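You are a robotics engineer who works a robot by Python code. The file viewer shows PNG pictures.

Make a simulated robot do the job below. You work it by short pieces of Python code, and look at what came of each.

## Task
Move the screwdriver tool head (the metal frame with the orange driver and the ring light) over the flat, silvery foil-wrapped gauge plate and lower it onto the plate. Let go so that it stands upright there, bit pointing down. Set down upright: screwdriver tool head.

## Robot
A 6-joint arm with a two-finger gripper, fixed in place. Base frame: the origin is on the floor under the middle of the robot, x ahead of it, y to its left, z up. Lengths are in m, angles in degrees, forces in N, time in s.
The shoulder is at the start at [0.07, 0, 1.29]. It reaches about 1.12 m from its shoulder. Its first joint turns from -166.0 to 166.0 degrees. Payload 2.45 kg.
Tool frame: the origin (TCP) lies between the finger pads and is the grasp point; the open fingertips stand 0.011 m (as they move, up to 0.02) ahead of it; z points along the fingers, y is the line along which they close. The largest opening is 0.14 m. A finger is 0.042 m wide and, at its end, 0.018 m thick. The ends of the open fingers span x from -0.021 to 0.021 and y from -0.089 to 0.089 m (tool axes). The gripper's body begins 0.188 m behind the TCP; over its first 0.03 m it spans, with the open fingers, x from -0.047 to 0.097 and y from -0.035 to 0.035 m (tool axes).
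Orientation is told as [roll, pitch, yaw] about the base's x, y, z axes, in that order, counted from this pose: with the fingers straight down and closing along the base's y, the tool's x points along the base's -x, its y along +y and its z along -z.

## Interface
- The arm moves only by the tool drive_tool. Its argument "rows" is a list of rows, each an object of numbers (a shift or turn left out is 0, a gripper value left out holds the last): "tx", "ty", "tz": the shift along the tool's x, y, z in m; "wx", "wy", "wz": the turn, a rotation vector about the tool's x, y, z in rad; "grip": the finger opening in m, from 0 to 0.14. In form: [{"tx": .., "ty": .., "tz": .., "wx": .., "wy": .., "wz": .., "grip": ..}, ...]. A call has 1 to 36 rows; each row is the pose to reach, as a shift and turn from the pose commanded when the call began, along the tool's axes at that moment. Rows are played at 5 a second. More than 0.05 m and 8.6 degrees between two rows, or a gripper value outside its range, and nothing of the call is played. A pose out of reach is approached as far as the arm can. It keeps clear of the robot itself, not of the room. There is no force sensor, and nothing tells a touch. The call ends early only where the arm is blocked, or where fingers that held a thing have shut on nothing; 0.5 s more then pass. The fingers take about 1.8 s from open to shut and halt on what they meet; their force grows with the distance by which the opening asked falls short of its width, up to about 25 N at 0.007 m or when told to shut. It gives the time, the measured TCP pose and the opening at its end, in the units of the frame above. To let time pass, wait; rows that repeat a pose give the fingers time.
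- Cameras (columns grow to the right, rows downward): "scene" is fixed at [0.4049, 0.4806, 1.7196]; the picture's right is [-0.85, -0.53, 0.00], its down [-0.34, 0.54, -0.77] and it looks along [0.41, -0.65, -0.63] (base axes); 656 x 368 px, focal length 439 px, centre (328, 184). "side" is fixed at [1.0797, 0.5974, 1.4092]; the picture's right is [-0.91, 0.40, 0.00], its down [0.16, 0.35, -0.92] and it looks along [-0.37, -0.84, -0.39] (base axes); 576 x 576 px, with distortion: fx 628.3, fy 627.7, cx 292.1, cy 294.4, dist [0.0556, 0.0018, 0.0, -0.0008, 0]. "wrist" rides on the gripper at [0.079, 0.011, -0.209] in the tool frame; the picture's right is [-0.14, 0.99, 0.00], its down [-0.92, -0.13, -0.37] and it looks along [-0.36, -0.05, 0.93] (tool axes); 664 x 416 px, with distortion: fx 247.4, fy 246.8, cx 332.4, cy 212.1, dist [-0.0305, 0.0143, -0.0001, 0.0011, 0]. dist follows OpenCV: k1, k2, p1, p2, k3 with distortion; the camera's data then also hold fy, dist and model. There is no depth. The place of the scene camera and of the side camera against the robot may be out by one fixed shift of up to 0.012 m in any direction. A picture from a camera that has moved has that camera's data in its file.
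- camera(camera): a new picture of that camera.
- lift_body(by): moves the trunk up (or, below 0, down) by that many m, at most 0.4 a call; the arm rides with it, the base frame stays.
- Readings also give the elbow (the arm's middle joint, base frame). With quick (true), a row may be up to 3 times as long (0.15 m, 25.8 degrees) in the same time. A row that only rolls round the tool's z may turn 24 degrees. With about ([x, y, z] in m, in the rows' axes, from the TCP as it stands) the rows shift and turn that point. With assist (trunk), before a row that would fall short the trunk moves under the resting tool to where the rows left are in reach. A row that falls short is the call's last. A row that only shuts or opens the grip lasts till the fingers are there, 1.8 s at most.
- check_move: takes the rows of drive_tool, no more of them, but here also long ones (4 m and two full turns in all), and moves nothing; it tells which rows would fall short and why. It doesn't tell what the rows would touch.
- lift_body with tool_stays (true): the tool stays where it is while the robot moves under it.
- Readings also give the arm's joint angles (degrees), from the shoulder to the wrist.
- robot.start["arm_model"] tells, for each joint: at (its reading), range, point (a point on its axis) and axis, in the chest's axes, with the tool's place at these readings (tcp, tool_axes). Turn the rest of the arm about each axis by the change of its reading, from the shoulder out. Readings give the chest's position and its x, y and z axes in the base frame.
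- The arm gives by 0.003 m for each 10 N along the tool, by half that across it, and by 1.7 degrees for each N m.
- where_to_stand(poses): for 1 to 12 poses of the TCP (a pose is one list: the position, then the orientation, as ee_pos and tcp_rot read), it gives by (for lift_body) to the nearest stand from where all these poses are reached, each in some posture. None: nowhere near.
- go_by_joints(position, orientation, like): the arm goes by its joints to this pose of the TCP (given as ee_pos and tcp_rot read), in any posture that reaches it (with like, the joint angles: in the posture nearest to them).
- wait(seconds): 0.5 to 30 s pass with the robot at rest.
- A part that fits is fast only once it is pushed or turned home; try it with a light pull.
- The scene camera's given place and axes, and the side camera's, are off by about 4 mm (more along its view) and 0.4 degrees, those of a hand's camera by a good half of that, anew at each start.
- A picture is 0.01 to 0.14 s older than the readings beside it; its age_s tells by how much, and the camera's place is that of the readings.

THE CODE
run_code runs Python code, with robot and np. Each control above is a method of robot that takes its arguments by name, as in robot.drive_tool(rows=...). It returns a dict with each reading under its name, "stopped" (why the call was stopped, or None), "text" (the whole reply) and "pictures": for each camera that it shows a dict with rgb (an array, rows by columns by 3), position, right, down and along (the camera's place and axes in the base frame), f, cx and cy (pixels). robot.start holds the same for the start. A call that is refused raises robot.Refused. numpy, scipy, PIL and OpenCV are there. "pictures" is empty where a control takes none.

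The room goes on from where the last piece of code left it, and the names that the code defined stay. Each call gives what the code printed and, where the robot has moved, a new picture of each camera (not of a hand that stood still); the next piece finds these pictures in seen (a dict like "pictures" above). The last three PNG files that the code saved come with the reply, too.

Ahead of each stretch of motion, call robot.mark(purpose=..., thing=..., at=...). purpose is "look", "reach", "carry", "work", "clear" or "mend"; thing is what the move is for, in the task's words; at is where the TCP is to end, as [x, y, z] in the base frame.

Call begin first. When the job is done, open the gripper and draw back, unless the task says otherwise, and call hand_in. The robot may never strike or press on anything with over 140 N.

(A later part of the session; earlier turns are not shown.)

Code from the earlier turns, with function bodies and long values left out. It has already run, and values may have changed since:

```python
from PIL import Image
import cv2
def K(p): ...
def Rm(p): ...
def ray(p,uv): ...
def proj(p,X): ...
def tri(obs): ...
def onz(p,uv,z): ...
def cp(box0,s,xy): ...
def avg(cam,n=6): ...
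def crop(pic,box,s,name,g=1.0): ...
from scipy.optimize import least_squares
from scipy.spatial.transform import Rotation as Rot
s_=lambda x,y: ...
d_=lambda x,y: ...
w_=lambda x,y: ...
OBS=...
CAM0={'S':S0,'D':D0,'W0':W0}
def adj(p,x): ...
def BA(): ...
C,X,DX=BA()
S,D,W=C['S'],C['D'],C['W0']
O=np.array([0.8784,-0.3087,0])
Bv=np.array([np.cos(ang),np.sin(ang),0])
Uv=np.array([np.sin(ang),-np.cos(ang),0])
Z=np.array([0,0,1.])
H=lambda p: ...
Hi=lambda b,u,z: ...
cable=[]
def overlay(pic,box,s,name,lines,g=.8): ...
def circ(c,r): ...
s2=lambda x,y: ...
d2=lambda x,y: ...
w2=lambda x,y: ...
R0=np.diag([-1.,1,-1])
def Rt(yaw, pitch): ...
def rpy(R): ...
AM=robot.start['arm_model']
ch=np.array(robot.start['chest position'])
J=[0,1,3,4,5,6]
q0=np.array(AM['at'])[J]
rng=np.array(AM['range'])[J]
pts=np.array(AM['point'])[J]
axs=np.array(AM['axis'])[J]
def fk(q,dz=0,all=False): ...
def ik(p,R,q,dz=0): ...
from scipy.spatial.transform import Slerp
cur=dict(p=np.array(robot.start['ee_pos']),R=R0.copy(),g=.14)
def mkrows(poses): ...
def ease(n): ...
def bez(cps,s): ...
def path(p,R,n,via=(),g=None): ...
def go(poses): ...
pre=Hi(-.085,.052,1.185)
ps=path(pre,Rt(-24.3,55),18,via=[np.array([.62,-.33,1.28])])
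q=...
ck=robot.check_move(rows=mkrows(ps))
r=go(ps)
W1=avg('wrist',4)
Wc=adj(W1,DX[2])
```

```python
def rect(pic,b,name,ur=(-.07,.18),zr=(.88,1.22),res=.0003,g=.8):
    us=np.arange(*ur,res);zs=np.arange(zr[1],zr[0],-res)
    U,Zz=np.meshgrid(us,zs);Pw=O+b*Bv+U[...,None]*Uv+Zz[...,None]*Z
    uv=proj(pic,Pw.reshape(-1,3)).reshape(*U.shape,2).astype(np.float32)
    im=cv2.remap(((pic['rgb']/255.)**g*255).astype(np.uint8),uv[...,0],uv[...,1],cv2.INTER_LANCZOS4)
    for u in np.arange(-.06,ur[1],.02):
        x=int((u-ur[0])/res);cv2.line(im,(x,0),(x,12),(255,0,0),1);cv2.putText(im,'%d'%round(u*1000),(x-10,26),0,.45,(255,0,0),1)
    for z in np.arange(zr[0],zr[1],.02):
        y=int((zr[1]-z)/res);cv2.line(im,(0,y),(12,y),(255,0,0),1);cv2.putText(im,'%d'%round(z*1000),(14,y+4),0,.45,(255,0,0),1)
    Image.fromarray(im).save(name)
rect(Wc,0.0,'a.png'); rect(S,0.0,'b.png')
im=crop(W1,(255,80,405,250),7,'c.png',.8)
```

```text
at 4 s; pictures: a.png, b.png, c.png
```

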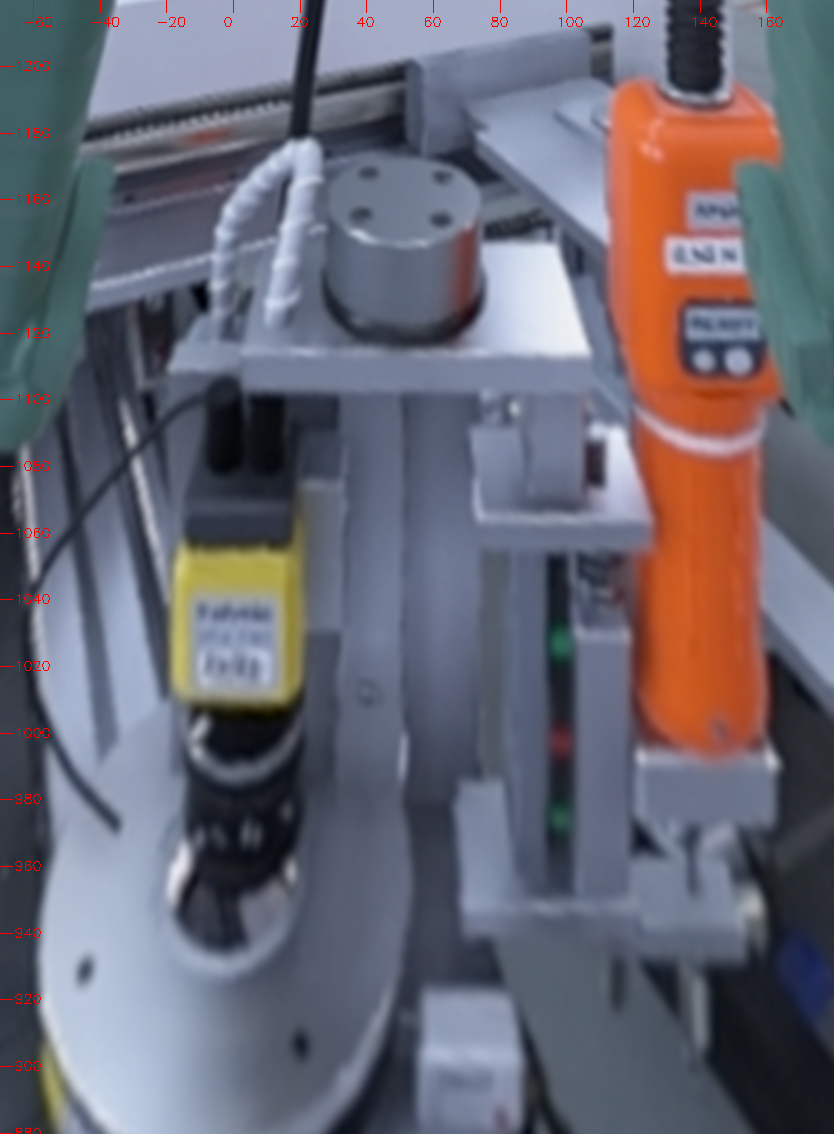

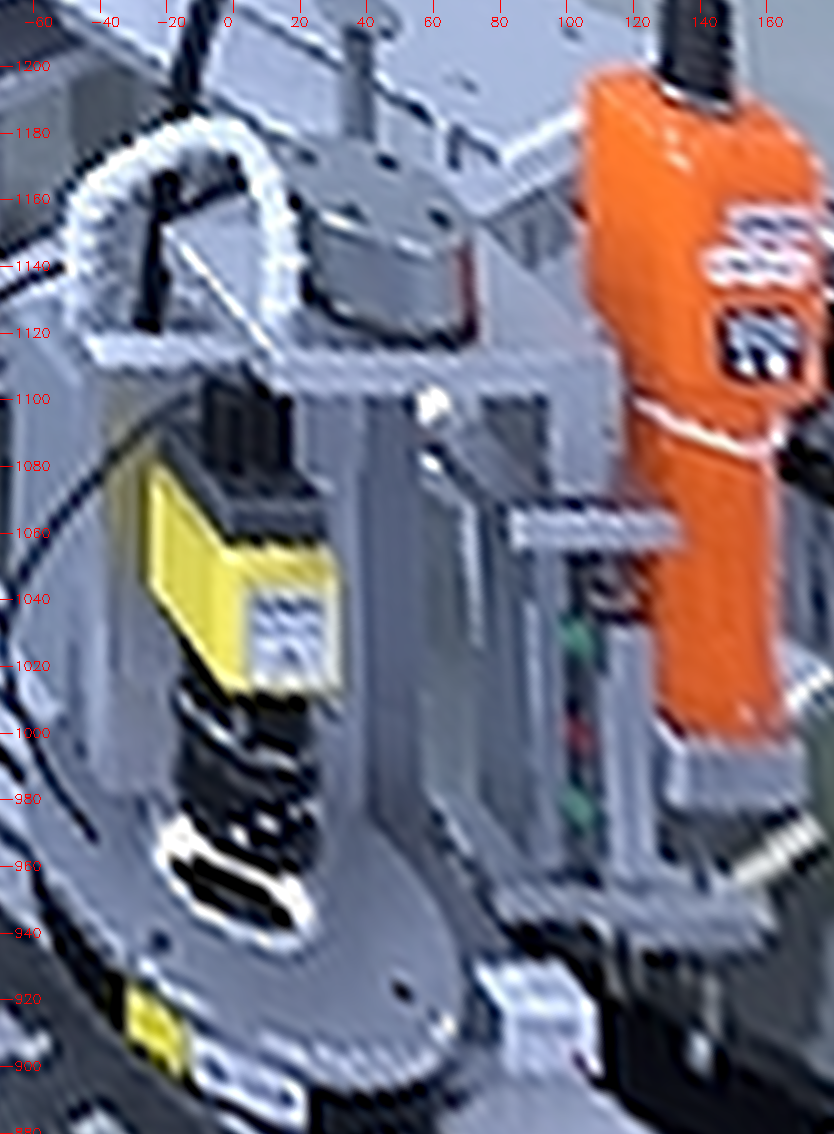

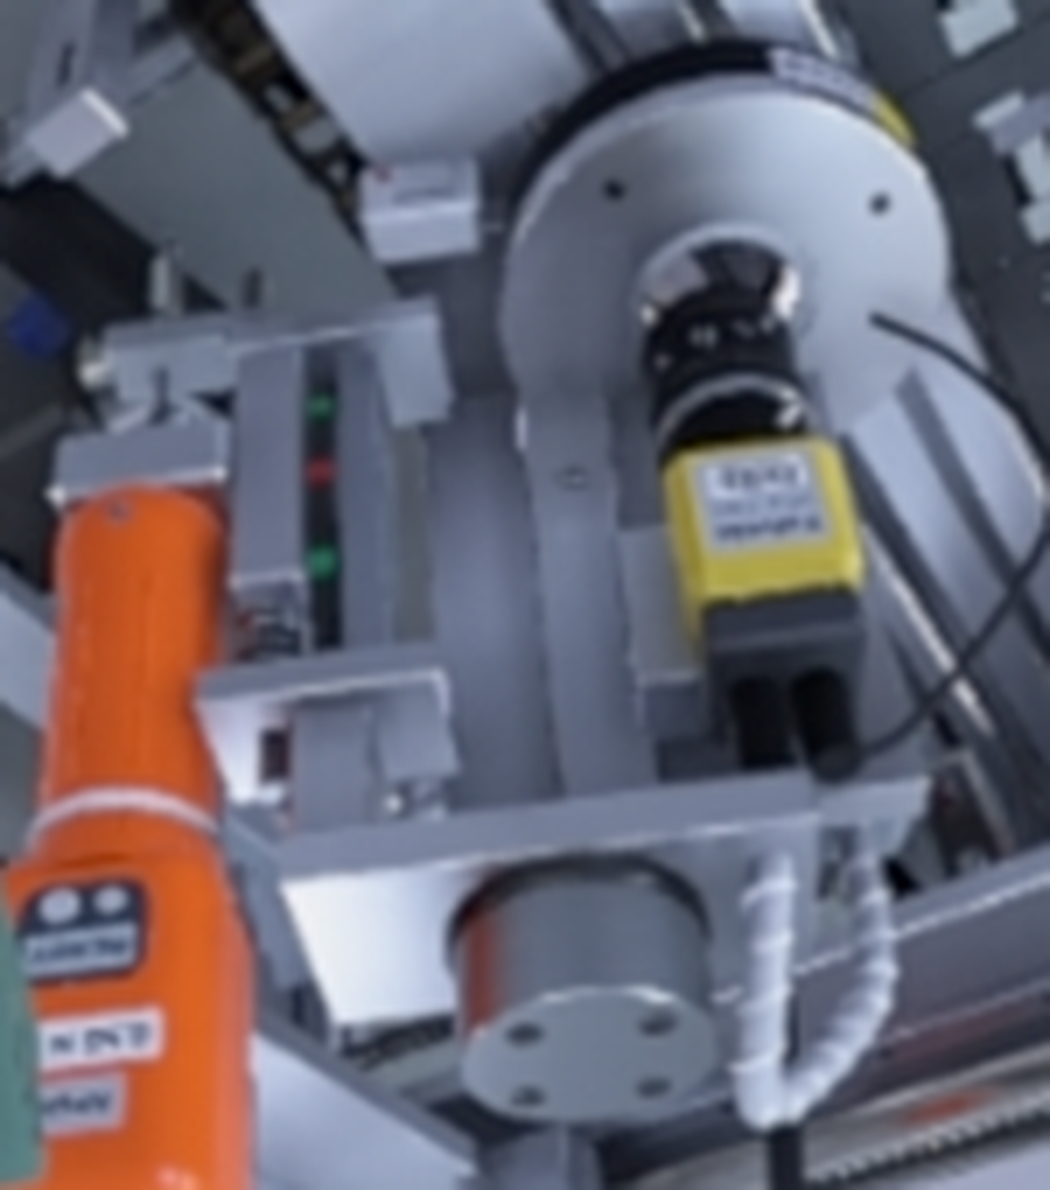

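```python
w1=lambda x,y:cp((255,80),7,(x,y))
for n,q in dict(holeA=(615,188),holeB=(880,204),tp_fl=(812,814),tp_fr=(282,882),cyl=(588,1055),cylhA=(524,1032),cylhB=(657,1022),ybox=(832,437),whitestart=(775,862)).items(): OBS[n]['W1']=w1(*q)
OBS['otop']['W1']=cp((220,110),5,(245,772))
OBS['red']={'S':s_(595,520),'W0':w_(300,385),'W1':w1(320,470)}
OBS['g1']={'S':s_(597,445),'W0':w_(313,457),'W1':w1(322,562)}
OBS['g2']={'S':s_(592,580),'W0':w_(291,330),'W1':w1(320,405)}
OBS['ylabel']={'S':s_(360,545),'W0':w_(610,520),'W1':w1(762,497)}
OBS['bit']={'S':s_(668,740),'W1':w1(166,250)}
OBS['pin']={'S':s_(610,712),'W1':w1(253,272)}
OBS['thin']={'S':s_(195,770),'D':d_(358,890),'W1':w1(872,317)}
OBS['cylhC']={'S':s_(457,85),'D':d_(315,62),'W1':w1(527,1097)}
OBS['cylhD']={'S':s_(383,105),'W1':w1(652,1087)}
OBS['upL']={'S':s_(553,367),'W1':w1(444,672),'D':d_(487,328)}
OBS['sens_tl']={'S':s_(528,757),'W1':w1(476,203)}
OBS['sens_bl']={'S':s_(527,797),'W1':w1(473,160)}
OBS['ytop']={'S':s_(312,482),'D':d_(437,472),'W1':w1(857,588)}
OBS['ytopr']={'S':s_(400,455),'W1':w1(700,603),'D':d_(455,435)}
C,X,DX=BA()
S,D,Wc=C['S'],C['D'],C['W1']
print()
for n in X: print(n,H(X[n]))
cw=[w1(*q) for q in [(775,865),(768,930),(762,1000),(758,1060),(765,1100),(800,1105),(840,1060),(868,1000),(876,940),(872,870),(868,820)]]
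cdd=[d_(*q) for q in [(377,230),(372,180),(350,135),(315,100),(275,87),(235,110),(195,165),(162,230),(148,300),(152,370),(157,428)]]
cwi=np.concatenate([np.linspace(cw[i],cw[i+1],20) for i in range(len(cw)-1)])
white=[]
for i,a in enumerate(cdd):
    best=min(((np.abs(e).sum(),tuple(Xx)) for Xx,e in (tri([(D,a),(Wc,b)]) for b in cwi[max(0,(i-2)*20):(i+2)*20])))
    white.append(np.array(best[1]));print(i,round(best[0],1),H(white[-1]))
S1,D1=adj(avg('scene',3),DX[0]),adj(avg('side',3),DX[1])
crop(D1,(190,20,390,220),5,'a.png'); crop(S1,(320,20,470,160),7,'b.png'); crop(W1,(140,150,524,416),3,'c.png',.7)
```

```text
[[ 0.0044  0.0015  0.0027 -0.0047  0.0012 -0.0035]
 [ 0.0002  0.0063 -0.0013 -0.0003  0.0008  0.0008]
 [ 0.0004 -0.0001  0.     -0.0008 -0.002  -0.0004]] 17.370685656407325
holeA [ 0.8364 -0.3148  0.9604] {'S': [-0.1, 0.2], 'D': [0.1, 0.0], 'W0': [0.2, -0.0], 'W1': [-0.1, 0.2]}
holeB [ 0.8739 -0.2656  0.9607] {'S': [-0.0, 0.1], 'D': [0.2, 0.1], 'W0': [0.0, 0.1], 'W1': [-0.1, 0.2]}
tp_fl [ 0.865  -0.3084  1.1231] {'S': [0.0, 0.1], 'D': [0.1, 0.1], 'W0': [-0.1, 0.1], 'W1': [0.0, 0.0]}
tp_bl [ 0.912  -0.3302  1.1225] {'S': [-0.1, -0.4], 'D': [0.1, 0.2]}
tp_fr [ 0.8254 -0.3984  1.122 ] {'S': [0.2, 1.3], 'D': [-0.2, -0.6], 'W0': [-0.3, -0.1], 'W1': [0.2, 0.1]}
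ybox [ 0.8693 -0.2887  1.0286] {'S': [-0.5, 0.2], 'D': [-0.1, -0.4], 'W1': [-0.2, -0.3]}
stick [ 0.8693 -0.2571  0.9434] {'S': [-0.0, -0.1], 'D': [0.0, 0.1]}
railhole [ 0.8009 -0.2619  0.9178] {'S': [0.0, 0.1], 'D': [-0.0, -0.0]}
otop [ 0.8205 -0.4338  1.1936] {'S': [0.1, -0.9], 'D': [-0.1, -0.4], 'W0': [-0.0, 0.0], 'W1': [0.1, -0.7]}
cyl [ 0.8693 -0.3614  1.1531] {'S': [-0.2, -0.1], 'D': [0.2, 0.3], 'W1': [-0.0, 0.3]}
cylhA [ 0.8535 -0.3657  1.1541] {'S': [-0.1, -0.1], 'D': [0.4, 0.6], 'W0': [-0.1, 0.1], 'W1': [0.0, 0.5]}
cylhB [ 0.8658 -0.3447  1.1539] {'S': [0.8, -0.1], 'D': [-0.0, 0.5], 'W1': [0.2, 0.3]}
ringc [ 0.8784 -0.3081  0.9578] {'S': [0.1, -0.8], 'D': [-0.1, 0.1], 'W0': [0.3, -0.7]}
bp_top [ 0.9106 -0.2955  1.0939] {'S': [0.1, 0.9], 'D': [-0.2, -0.4]}
whitetop [ 0.895  -0.3311  1.1613] {'S': [0.1, 0.6], 'D': [-0.2, -0.3]}
whiteend [ 0.9337 -0.3225  1.079 ] {'S': [0.1, 0.3], 'D': [-0.1, -0.1]}
whitestart [ 0.8739 -0.3202  1.1239] {'S': [-0.3, -0.3], 'D': [0.3, 0.3], 'W1': [-0.1, 0.2]}
pl0 [ 0.9382 -0.0174  0.9379] {'S': [0.1, -0.1], 'D': [0.0, 0.1], 'W0': [0.0, 0.1]}
pl1 [ 0.815  -0.0064  0.9366] {'S': [0.7, 0.1], 'D': [-0.3, 0.2], 'W0': [0.5, 0.1]}
pl2 [0.8325 0.1643 0.9374] {'S': [0.0, 0.4], 'D': [-0.1, -0.1], 'W0': [-0.0, 0.1]}
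pl3 [0.9552 0.1525 0.9378] {'S': [-0.1, -0.4], 'D': [0.2, 0.1], 'W0': [-0.2, 0.2]}
red [ 0.8305 -0.3926  1.0087] {'S': [0.2, 0.3], 'W0': [0.1, -0.2], 'W1': [0.0, 0.3]}
g1 [ 0.8319 -0.3934  1.0359] {'S': [0.1, 0.2], 'W0': [0.0, -0.1], 'W1': [0.0, 0.2]}
g2 [ 0.8302 -0.3922  0.9867] {'S': [0.1, 0.2], 'W0': [-0.0, 0.1], 'W1': [0.0, 0.1]}
ylabel [ 0.8615 -0.3039  1.045 ] {'S': [-0.1, -0.3], 'W0': [0.0, -0.2], 'W1': [-0.0, -0.1]}
bit [ 0.8242 -0.4386  0.896 ] {'S': [-0.6, -0.4], 'W1': [-0.2, -0.3]}
pin [ 0.8306 -0.4131  0.9199] {'S': [0.3, 0.2], 'W1': [0.1, 0.2]}
thin [ 0.9017 -0.2786  0.9612] {'S': [0.1, -0.2], 'D': [0.1, 0.2], 'W1': [0.1, 0.1]}
cylhC [ 0.8744 -0.3776  1.1542] {'S': [0.3, -0.2], 'D': [0.0, 0.3], 'W1': [0.1, 0.2]}
cylhD [ 0.8874 -0.3574  1.1532] {'S': [0.0, 0.0], 'W1': [-0.0, 0.0]}
upL [ 0.8356 -0.367   1.0789] {'S': [-0.3, -0.2], 'W1': [-0.1, 0.1], 'D': [0.2, 0.1]}
sens_tl [ 0.8256 -0.3445  0.9535] {'S': [-0.3, -0.3], 'W1': [-0.1, -0.2]}
sens_bl [ 0.8247 -0.3436  0.9385] {'S': [-0.2, -0.2], 'W1': [-0.1, -0.1]}
ytop [ 0.8709 -0.2916  1.0692] {'S': [-0.4, 0.3], 'D': [-0.4, -0.7], 'W1': [-0.2, -0.7]}
ytopr [ 0.8585 -0.3201  1.0674] {'S': [-0.2, -0.2], 'W1': [-0.1, -0.5], 'D': [-0.3, -0.3]}
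D [-0.6 -0.3]
D [ 0.6 -0.2]
S [0.1 1.2]

holeA [-0.0358  0.0228  0.9604]
holeB [-0.0219 -0.0375  0.9607]
tp_fl [-0.0123  0.0052  1.1231]
tp_bl [0.0394 0.0057 1.1225]
tp_fr [-0.0114  0.1036  1.122 ]
ybox [-0.0165 -0.0145  1.0286]
stick [-0.0295 -0.0433  0.9434]
railhole [-0.0899 -0.0108  0.9178]
otop [-0.0013  0.1379  1.1936]
cyl [0.0133 0.0518 1.1531]
cylhA [0.0007 0.0622 1.1541]
cylhB [0.0033 0.038  1.1539]
ringc [-0.0002 -0.0005  0.9578]
bp_top [ 0.0239 -0.0253  1.0939]
whitetop [0.0243 0.0136 1.1613]
whiteend [ 0.0561 -0.0102  1.079 ]
whitestart [0.0007 0.0123 1.1239]
pl0 [-0.0654 -0.2901  0.9379]
pl1 [-0.1822 -0.2495  0.9366]
pl2 [-0.2365 -0.4122  0.9374]
pl3 [-0.1198 -0.452   0.9378]
red [-0.0091  0.0962  1.0087]
g1 [-0.0075  0.0963  1.0359]
g2 [-0.0095  0.0959  0.9867]
ylabel [-0.0174  0.0025  1.045 ]
bit [0.004  0.1408 0.896 ]
pin [-0.0006  0.1148  0.9199]
thin [ 0.0088 -0.0371  0.9612]
cylhC [0.0247 0.0645 1.1542]
cylhD [0.0283 0.0406 1.1532]
upL [-0.015   0.0707  1.0789]
sens_tl [-0.0334  0.0543  0.9535]
sens_bl [-0.0346  0.0539  0.9385]
ytop [-0.0138 -0.0125  1.0692]
ytopr [-0.0134  0.0185  1.0674]
0 0.2 [0.0012 0.0124 1.1246]
1 0.2 [0.002  0.0154 1.1368]
2 0.1 [0.0072 0.0182 1.1477]
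3 0.2 [0.0159 0.0204 1.1562]
4 0.0 [0.0255 0.0198 1.1596]
5 0.0 [0.0359 0.019  1.1538]
6 0.1 [0.0429 0.0019 1.1441]
7 0.2 [ 0.0508 -0.0056  1.1295]
8 0.2 [ 0.0547 -0.0111  1.1132]
9 0.1 [ 0.0547 -0.0139  1.0957]
10 0.1 [ 0.0545 -0.0158  1.0809]
at 4 s; pictures: a.png, b.png, c.png
```

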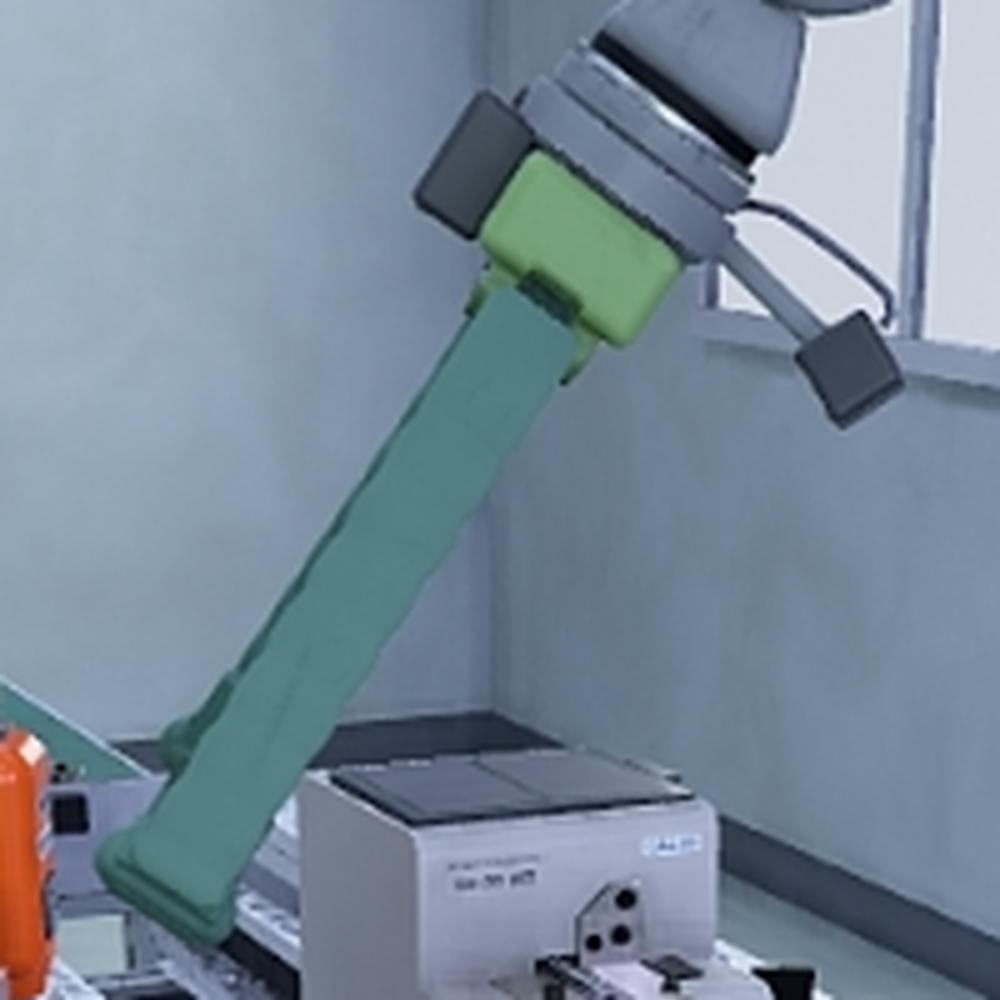

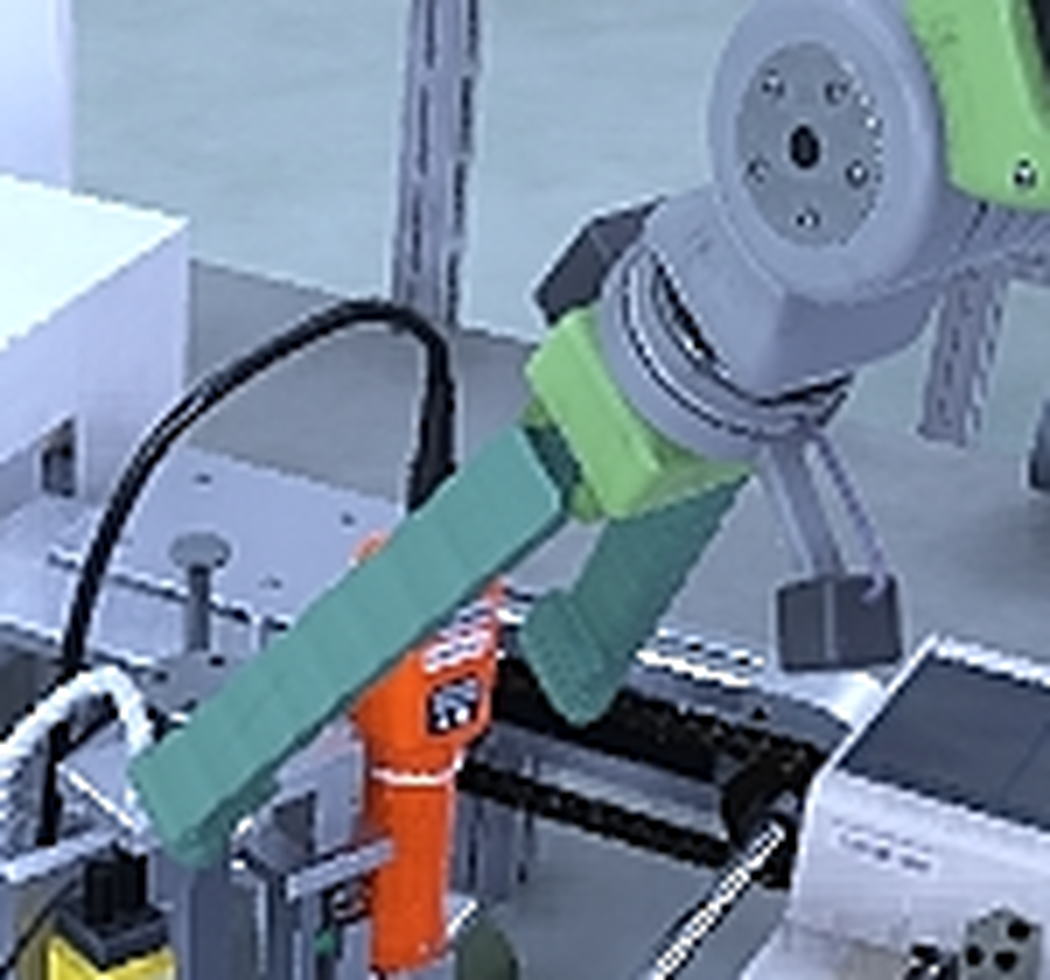

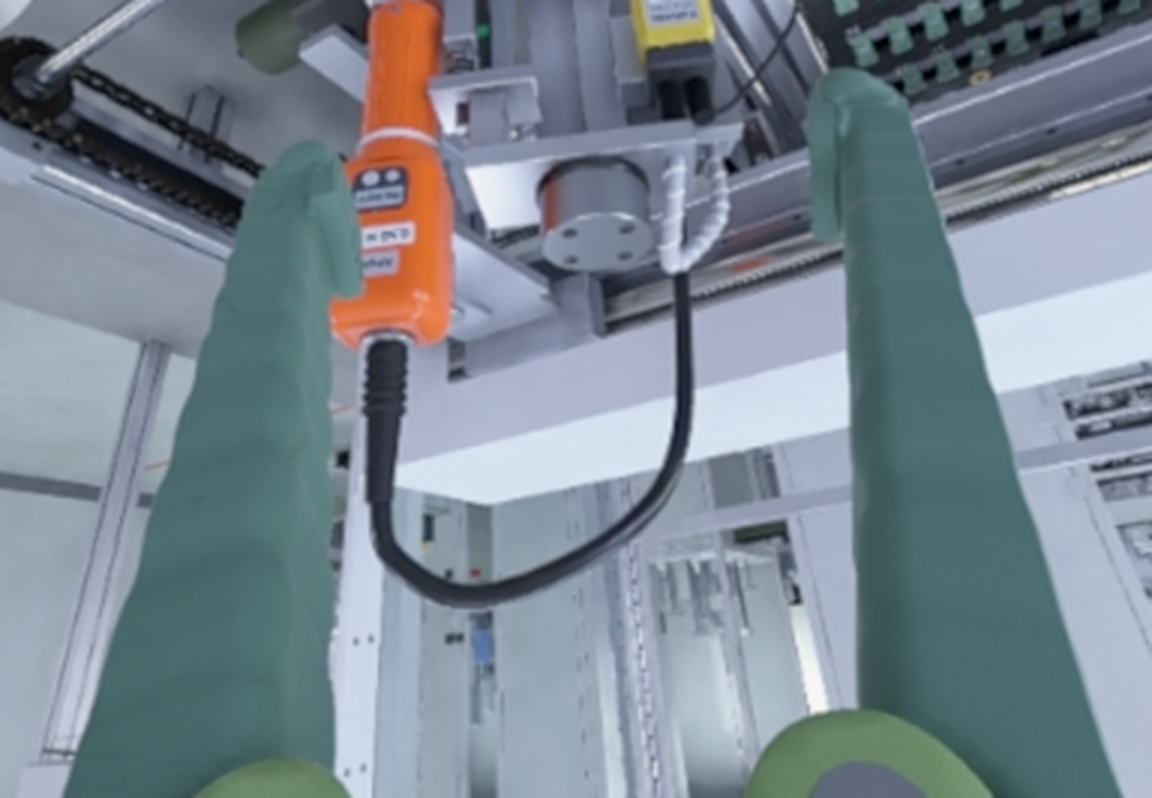

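```python
def dens(L,n=8): return np.concatenate([np.linspace(L[i],L[i+1],n) for i in range(len(L)-1)])
Wh=dens([H(p) for p in white]); Bk=dens([H(p) for p in cable])
g1=np.mgrid[-.014:.013:5j,.122:.154:6j,1.13:1.186:9j].reshape(3,-1).T
tp=np.mgrid[-.012:.04:14j,.005:.104:26j,1.1225:1.1225:1j].reshape(3,-1).T
obst=[(Wh,.0045),(Bk,.005),(g1,.008),(tp,0)]
def clear(T,th,pi,g):
    th,pi=np.radians([th,pi]); a=np.array([np.cos(th),-np.sin(th),0]); c=np.array([np.sin(th),np.cos(th),0])
    z=a*np.cos(pi)-Z*np.sin(pi); x=a*np.sin(pi)+Z*np.cos(pi); out=[]
    for Pp,r in obst:
        d=Pp-T; lx,ly,lz=np.abs(d@x),np.abs(d@c),d@z
        def box(dx,dy,dz):
            q=np.c_[dx,dy,dz]; return np.linalg.norm(np.maximum(q,0),axis=1)+np.minimum(q.max(1),0)
        d1=box(lx-.017,np.abs(ly-g/2-.009)-.005,np.abs(lz)-.015)-.004
        yc=np.interp(lz,[-.188,0],[.02,g/2+.012])
        d2=box(lx-.017,np.abs(ly-yc)-.008,np.abs(lz+.1)-.09)
        out.append(np.minimum(d1,d2).min()-r)
    zz=np.linspace(1.126,1.153,28); d=np.c_[zz*0+.0138,zz*0+.0515,zz]-T
    L=((np.abs(d@x)<.017)&(d@z<.014)&(d@z>-.016)).sum()
    return np.array(out),L
res=[]
for th in range(20,66,5):
  for pi in (0,20,35,45,50,55,60,65,70):
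    best=None
    for da in np.arange(-.018,.004,.002):
      for z in np.arange(1.14,1.162,.003):
        T=np.array([.0138+da*np.cos(np.radians(th)),.0515-da*np.sin(np.radians(th)),z])
        c1,L=clear(T,th,pi,.047);c2,_=clear(T,th,pi,.056);c=np.minimum(c1,c2)
        if L>=14 and (best is None or c.min()>best[0]): best=(c.min(),th,pi,da,z,L,c)
    if best: res.append(best)
for b in sorted(res,key=lambda b:-b[0])[:15]: print(np.round(b[:6],4),b[6].round(4))
```

```text
[-0.0012 40.     70.     -0.016   1.146  15.    ] [ 0.0006 -0.0005 -0.0012 -0.0004]
[-0.0017 45.     65.     -0.012   1.149  14.    ] [-0.0003 -0.0017 -0.0012  0.0017]
[-0.0018 35.     70.     -0.016   1.149  14.    ] [-0.0018  0.0026 -0.0001  0.0026]
[-0.002 50.    45.     0.002  1.161 14.   ] [-0.0007 -0.0004 -0.002   0.0119]
[-0.0021 50.     50.     -0.      1.158  14.    ] [-0.0021  0.     -0.0007  0.0091]
[-0.0028 45.     45.      0.002   1.161  14.    ] [-0.0028  0.0053 -0.0016  0.0119]
[-0.0029 40.     65.     -0.014   1.146  16.    ] [-0.0017  0.0052 -0.0029 -0.0012]
[-0.0035 50.     60.     -0.008   1.149  16.    ] [-0.0018 -0.0035 -0.0026  0.0011]
[-0.0036 30.     20.     -0.008   1.155  17.    ] [-0.0032  0.0196 -0.0036  0.0074]
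[-0.0037 45.     60.     -0.01    1.149  15.    ] [-0.0024  0.0033 -0.0037  0.0012]
[-0.0038 30.      0.     -0.012   1.14   28.    ] [-0.0037  0.036  -0.0038 -0.0035]
[-0.0038 50.     55.     -0.006   1.152  14.    ] [-0.0033 -0.0004 -0.0038  0.0035]
[-0.0042 65.     70.      0.002   1.155  14.    ] [-0.001  -0.0042  0.0266  0.0086]
[-0.0042 40.     60.     -0.012   1.149  14.    ] [-0.0031  0.0099 -0.0042  0.001 ]
[-0.0042 45.     70.     -0.016   1.143  15.    ] [ 0.0038 -0.0042 -0.0024 -0.0034]
at 4 s; pictures: none, as the robot has not moved
```

```python
def Rg(yaw,pitch,roll): return Rt(yaw,pitch)@Rot.from_euler('z',roll,degrees=True).as_matrix()
pre2=Hi(-.055,.049,1.133)
n=22;ps=[]
for i,s in enumerate(ease(n)):
    p=bez([cur['p'],Hi(-.088,.053,1.15),Hi(-.08,.053,1.133),pre2],s)
    ps.append((p,Rg(-24.3,55*(1-s),90*s),.14+(.064-.14)*min(1,(i+1)/12)))
q=np.array(r['joint angles'])[J]
for p,R,g in ps:
    q,e=ik(p,R,q)
    tips=np.array([H(p+R@np.array([sx*.021,sy*(g/2+.025),.02])) for sx in(-1,1) for sy in(-1,1)])
    print(H(p),q.round(),round(e,4),'tip b max',tips[:,0].max(),'cam',(p+R@[.1,.011,-.215]).round(3),'wrist',(p-R[:,2]*.32).round(3))
print(robot.check_move(rows=mkrows(ps))['text'])
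def frame(y):
    u=np.array([np.sin(np.radians(y)),-np.cos(np.radians(y)),0]);return np.array([-u[1],u[0],0]),u
for y in(-45,-50,-55,-60,-65):
    b,u=frame(y);p=np.array([.885,.075,1.137])+.049*u-.006*b
    print(y,ik(p,Rg(y,0,90),[-24,66,85,72,-80,q[5]-27])[0].round(),robot.where_to_stand(poses=[list(p+[0,0,dz])+list(rpy(Rg(y,0,90))) for dz in(0,.08)])['text'])
```

```text
[-0.085   0.052   1.1845] [24. 32. 92.  0. 21.  0.] 0.0 tip b max -0.0558 cam [ 0.597 -0.226  1.302] wrist [ 0.611 -0.245  1.446]
[-0.0852  0.0521  1.1829] [24. 31. 93.  0. 19.  1.] 0.0 tip b max -0.0541 cam [ 0.596 -0.223  1.298] wrist [ 0.607 -0.243  1.441]
[-0.0853  0.0521  1.1804] [24. 31. 95.  0. 17.  4.] 0.0 tip b max -0.0517 cam [ 0.596 -0.218  1.291] wrist [ 0.602 -0.241  1.434]
[-0.0855  0.0522  1.177 ] [24. 31. 97.  1. 13.  7.] 0.0 tip b max -0.0488 cam [ 0.595 -0.213  1.281] wrist [ 0.594 -0.238  1.424]
[-0.0856  0.0523  1.173 ] [ 25.  31. 100.   1.   8.  10.] 0.0 tip b max -0.0456 cam [ 0.595 -0.206  1.27 ] wrist [ 0.585 -0.234  1.412]
[-0.0855  0.0524  1.1685] [ 25.  30. 102.   3.   3.  12.] 0.0 tip b max -0.0426 cam [ 0.596 -0.198  1.256] wrist [ 0.574 -0.229  1.397]
[-0.0853  0.0525  1.1637] [ 25.  31. 105.  -3.  -4.  23.] 0.0 tip b max -0.0399 cam [ 0.598 -0.19   1.242] wrist [ 0.564 -0.224  1.379]
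[-0.0847  0.0525  1.1589] [ 25.  31. 108.  -1. -11.  27.] 0.0 tip b max -0.0379 cam [ 0.601 -0.182  1.228] wrist [ 0.553 -0.219  1.36 ]
[-0.0837  0.0526  1.1542] [ 25.  32. 111.  -1. -18.  33.] 0.0 tip b max -0.0366 cam [ 0.605 -0.174  1.214] wrist [ 0.542 -0.215  1.339]
[-0.0823  0.0525  1.1498] [ 25.  34. 113.  -0. -25.  39.] 0.0 tip b max -0.0361 cam [ 0.61  -0.167  1.201] wrist [ 0.533 -0.21   1.317]
[-0.0805  0.0524  1.1459] [ 25.  35. 115.  -0. -33.  45.] 0.0 tip b max -0.0363 cam [ 0.615 -0.161  1.189] wrist [ 0.525 -0.207  1.294]
[-0.0783  0.0522  1.1425] [ 25.  38. 116.  -0. -40.  52.] 0.0 tip b max -0.0369 cam [ 0.621 -0.157  1.179] wrist [ 0.518 -0.203  1.27 ]
[-0.0756  0.0519  1.1396] [ 24.  40. 117.  -0. -47.  58.] 0.0 tip b max -0.0367 cam [ 0.627 -0.153  1.171] wrist [ 0.514 -0.201  1.248]
[-0.0727  0.0516  1.1374] [ 24.  42. 117.  -0. -53.  64.] 0.0 tip b max -0.0368 cam [ 0.633 -0.151  1.164] wrist [ 0.511 -0.199  1.226]
[-0.0696  0.0512  1.1357] [ 24.  45. 117.  -0. -59.  69.] 0.0 tip b max -0.0368 cam [ 0.638 -0.149  1.158] wrist [ 0.509 -0.198  1.206]
[-0.0665  0.0507  1.1345] [ 24.  47. 116.  -0. -64.  74.] 0.0 tip b max -0.0367 cam [ 0.642 -0.149  1.154] wrist [ 0.509 -0.198  1.187]
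[-0.0634  0.0503  1.1338] [ 24.  49. 115.   0. -68.  79.] 0.0 tip b max -0.0365 cam [ 0.646 -0.149  1.151] wrist [ 0.51  -0.198  1.171]
[-0.0606  0.0499  1.1333] [ 24.  51. 114.   0. -71.  83.] 0.0 tip b max -0.0362 cam [ 0.649 -0.149  1.148] wrist [ 0.512 -0.198  1.158]
[-0.0583  0.0495  1.1331] [ 24.  53. 113.   0. -74.  86.] 0.0 tip b max -0.0358 cam [ 0.651 -0.15   1.146] wrist [ 0.514 -0.198  1.147]
[-0.0565  0.0492  1.133 ] [ 24.  54. 113.   0. -76.  88.] 0.0 tip b max -0.0354 cam [ 0.652 -0.151  1.145] wrist [ 0.515 -0.199  1.139]
[-0.0554  0.0491  1.133 ] [ 24.  55. 112.   0. -77.  90.] 0.0 tip b max -0.0351 cam [ 0.653 -0.151  1.144] wrist [ 0.516 -0.199  1.135]
[-0.055  0.049  1.133] [ 24.  55. 112.   0. -77.  90.] 0.0 tip b max -0.035 cam [ 0.653 -0.151  1.144] wrist [ 0.516 -0.199  1.133]
every row is in reach
-45 [-26.  62.  88.  74. -81.  62.] by: 0.0
-50 [-27.  64.  82.  79. -83.  57.] by: -0.1
-55 [-28.  67.  75.  85. -86.  52.] by: -0.1
-60 [-29.  70.  67.  89. -89.  48.] by: -0.1
-65 [-29.  74.  58.  93. -93.  42.] by: -0.1
at 4 s; pictures: scene, wrist, side
```

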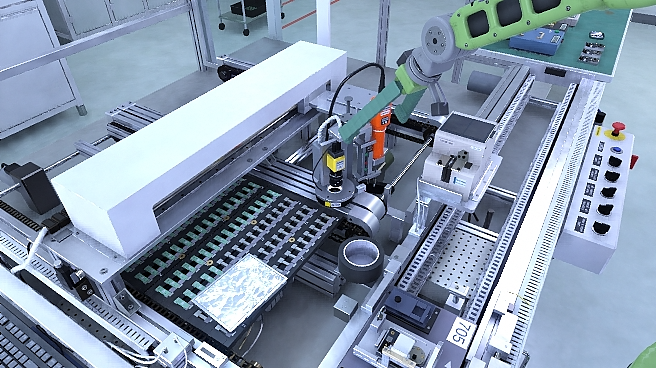

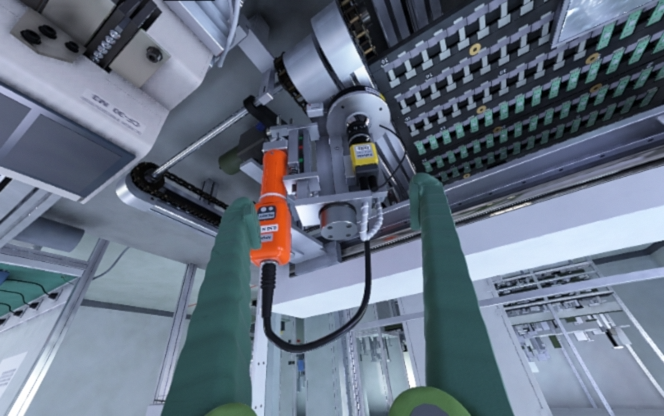

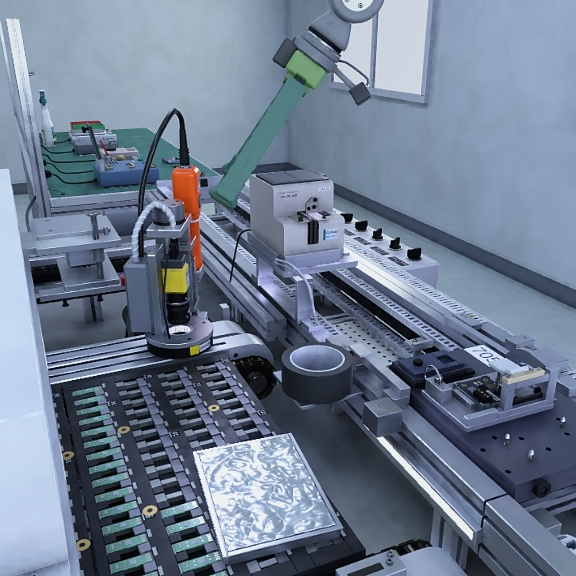

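```python
gr=Hi(-.006,.049,1.133)
for y in(-45,-50,-55,-60):
    b,u=frame(y);p=np.array([.883,.075,1.137])+.049*u-.006*b
    test=ps[1::2]+[(gr,Rg(-24.3,0,90),None),(gr+[0,0,.08],Rg(-24.3,0,90),None),(p+[0,0,.08],Rg(y,0,90),None),(p,Rg(y,0,90),None),(p-.08*b,Rg(y,0,90),None)]
    print(y,robot.check_move(rows=mkrows(test))['text'])
    c=np.array([.883,.075,0]);print(' bit',(c+.14*u).round(3),'pin',(c+.115*u).round(3))
def top(pic,z,name,xr=(.62,1.02),yr=(-.15,.25),res=.0004,g=.7,lines=()):
    xs=np.arange(xr[1],xr[0],-res);ys=np.arange(yr[1],yr[0],-res)
    Y,Xx=np.meshgrid(ys,xs);Pw=np.stack([Xx,Y,Y*0+z],-1)
    uv=proj(pic,Pw.reshape(-1,3)).reshape(*Y.shape,2).astype(np.float32)
    im=cv2.remap(((pic['rgb']/255.)**g*255).astype(np.uint8),uv[...,0],uv[...,1],cv2.INTER_CUBIC)
    for y in np.arange(yr[0],yr[1],.025):
        x=int((yr[1]-y)/res);cv2.line(im,(x,0),(x,12),(255,0,0),1);cv2.putText(im,'%d'%round(y*1000),(x-10,26),0,.45,(255,0,0),1)
    for x in np.arange(xr[0],xr[1],.02):
        y=int((xr[1]-x)/res);cv2.line(im,(0,y),(12,y),(255,0,0),1);cv2.putText(im,'%d'%round(x*1000),(14,y+4),0,.45,(255,0,0),1)
    for L,col in lines: cv2.polylines(im,[np.c_[(yr[1]-L[:,1])/res,(xr[1]-L[:,0])/res].round().astype(np.int32)],False,col,1,cv2.LINE_AA)
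    Image.fromarray(im).save(name)
top(S,.924,'a.png');top(D,.924,'b.png');top(S,.934,'c.png',xr=(.72,1.02),yr=(-.5,-.2),res=.0003,lines=[(circ(O,.053),(255,0,0))])
```

```text
-45 every row is in reach
 bit [ 0.784 -0.024  0.   ] pin [ 0.802 -0.006  0.   ]
-50 every row is in reach
 bit [ 0.776 -0.015  0.   ] pin [0.795 0.001 0.   ]
-55 every row is in reach
 bit [ 0.768 -0.005  0.   ] pin [0.789 0.009 0.   ]
-60 every row is in reach
 bit [0.762 0.005 0.   ] pin [0.783 0.017 0.   ]
at 4 s; pictures: scene, wrist, side, a.png, b.png, c.png
```

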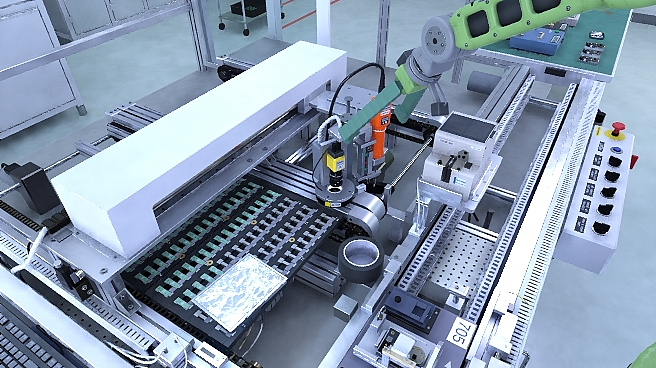

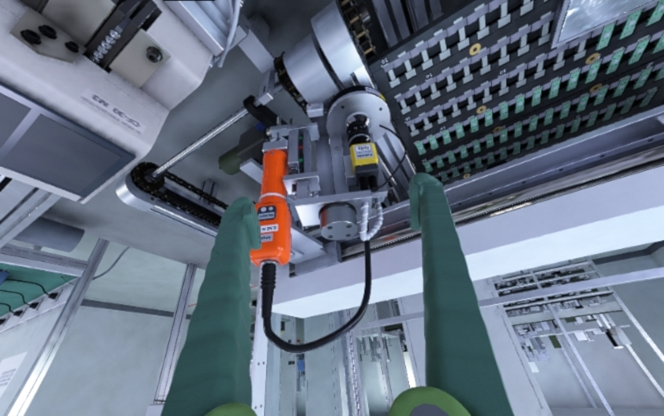

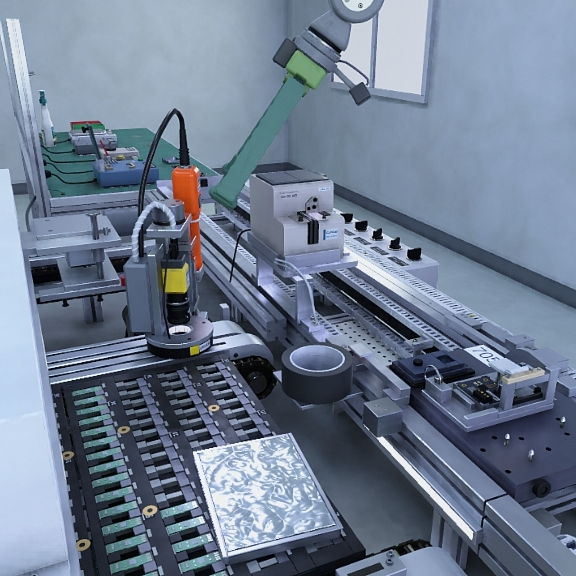

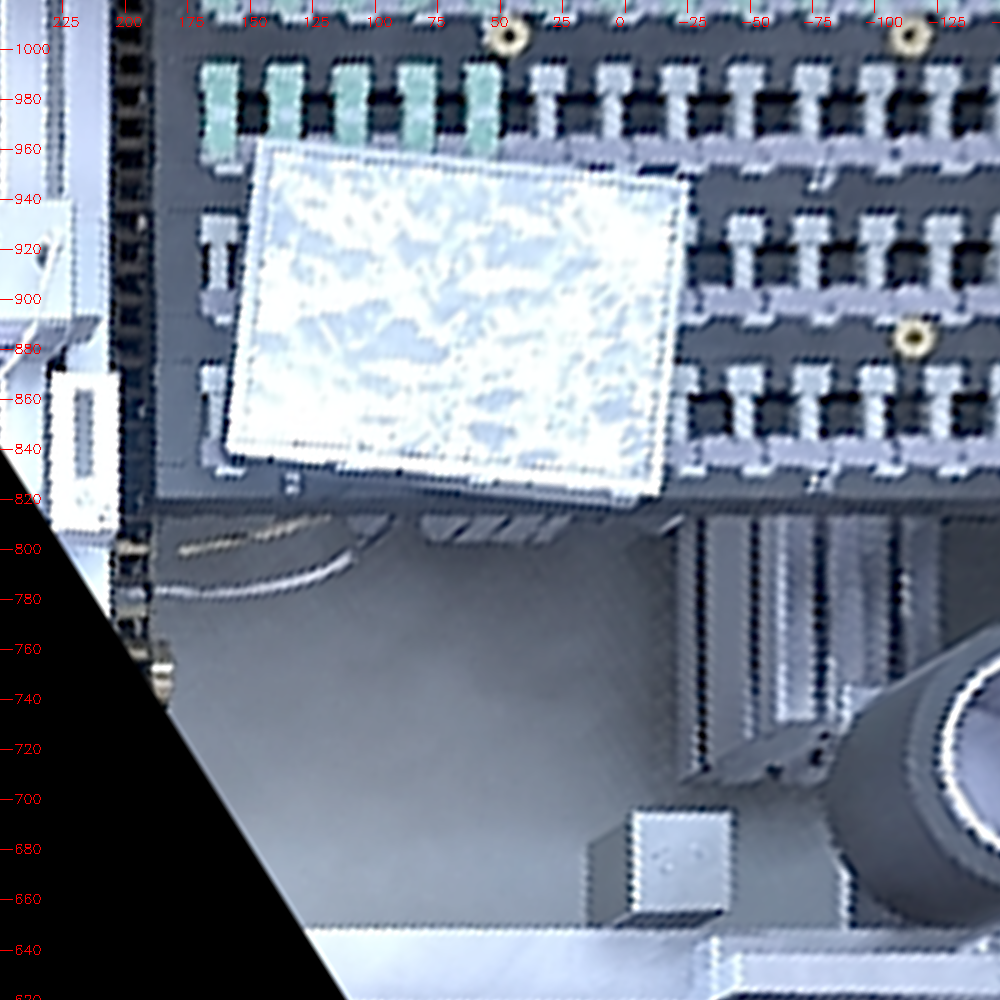

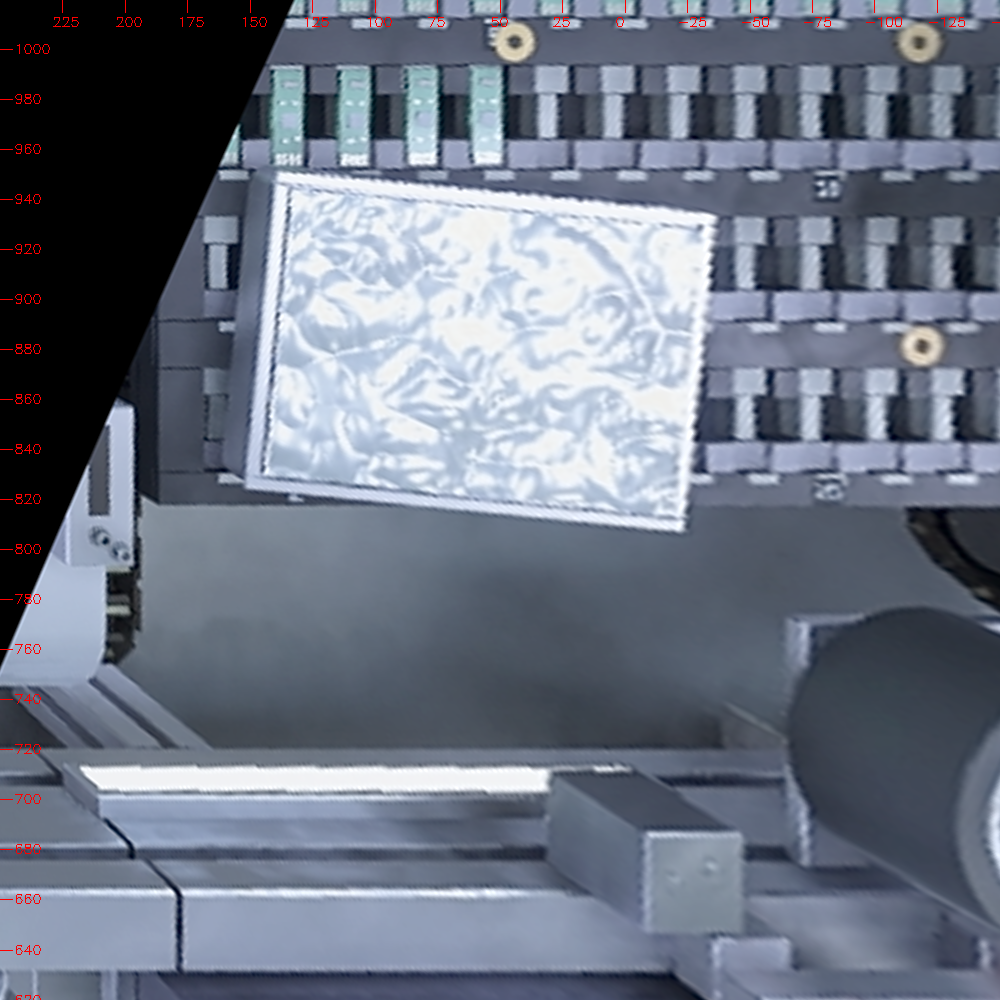

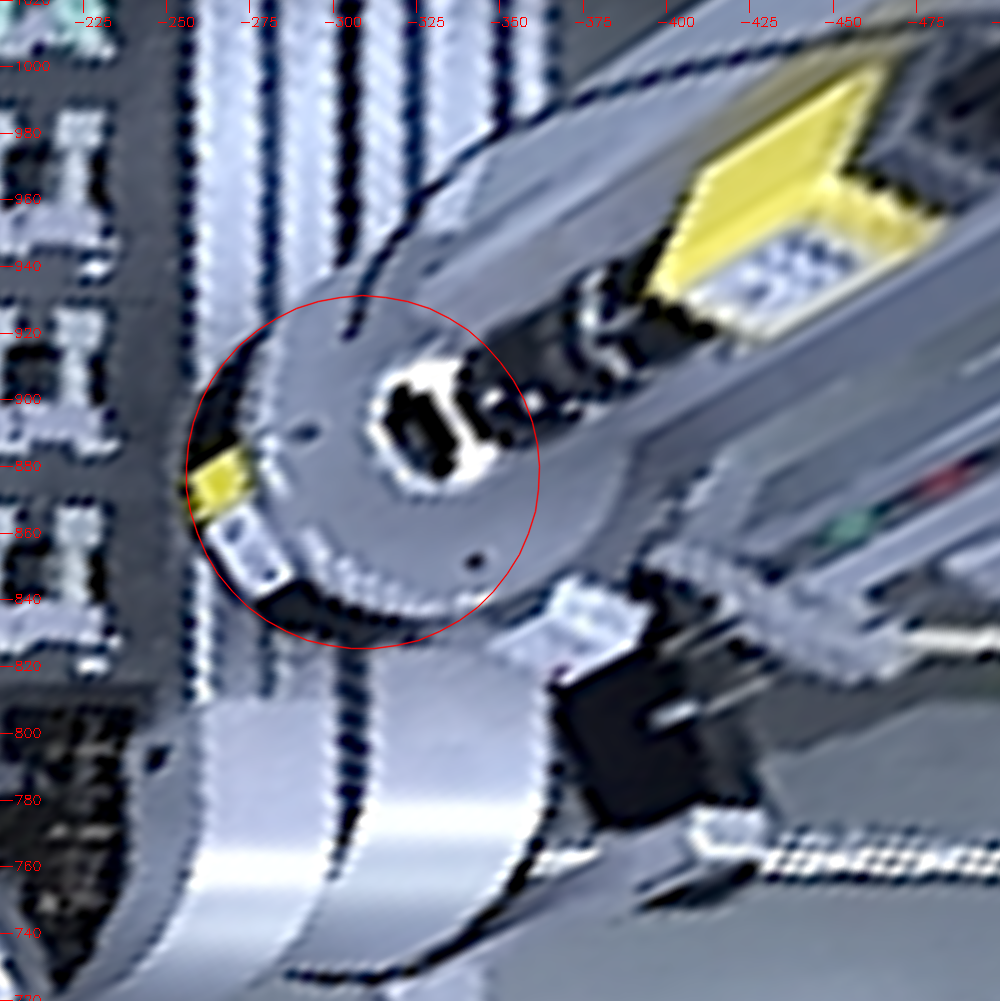

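```python
robot.mark(purpose='reach',thing='screwdriver tool head',at=gr.tolist())
r=go(ps)
def grab():
    return adj(avg('scene',3),DX[0]),adj(avg('side',3),DX[1]),avg('wrist',3)
S2,D2,W2raw=grab(); W2=adj(W2raw,DX[2])
def boxl(b,u,z,F=Hi):
    c=[(0,0),(0,1),(1,1),(1,0),(0,0)]
    L=[np.array([F(b[i],u[j],zz) for i,j in c]) for zz in z]+[np.array([F(b[i],u[j],zz) for zz in z]) for i,j in c[:4]]
    return L
model=[(l,(255,0,0)) for l in boxl((-.012,.0395),(.0052,.1036),(1.112,1.1225))]+[(circ(Hi(.0138,.0515,1.154),.024),(255,0,0))]+[(np.array([Hi(.017,u,z) for u,z in[(.033,1.112),(.033,.96),(.052,.96),(.052,1.112),(.033,1.112)]]),(255,255,0))]
overlay(D2,(130,175,260,275),8,'a.png',model)
im=crop(W2,(200,90,420,330),5,'b.png',.75)
rect(W2,-.012,'c.png',ur=(-.04,.16),zr=(1.02,1.22),res=.0002)
```

```text
time_s: 8.9
ee_pos: [0.8088, -0.3324, 1.1324]
tcp_rot: [89.9, 0.1, -114.2]
opening: 0.0646
joint angles: [24.2, 54.7, 0.0, 112.1, 0.0, -76.6, 90.1]
elbow: [0.4015, -0.1474, 1.4976]
joints allow a turn about the tool's z of: [80.0, -260.0]
trunk travel left (down, up): [-0.1, 0.13]
chest position: [0.0407, 0.0007, 1.2907]
chest axes: [[1.0, 0.0, -0.0001], [0.0, 1.0, 0.0001], [0.0001, -0.0001, 1.0]]
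at 9 s; pictures: scene, wrist, side, a.png, b.png, c.png
```

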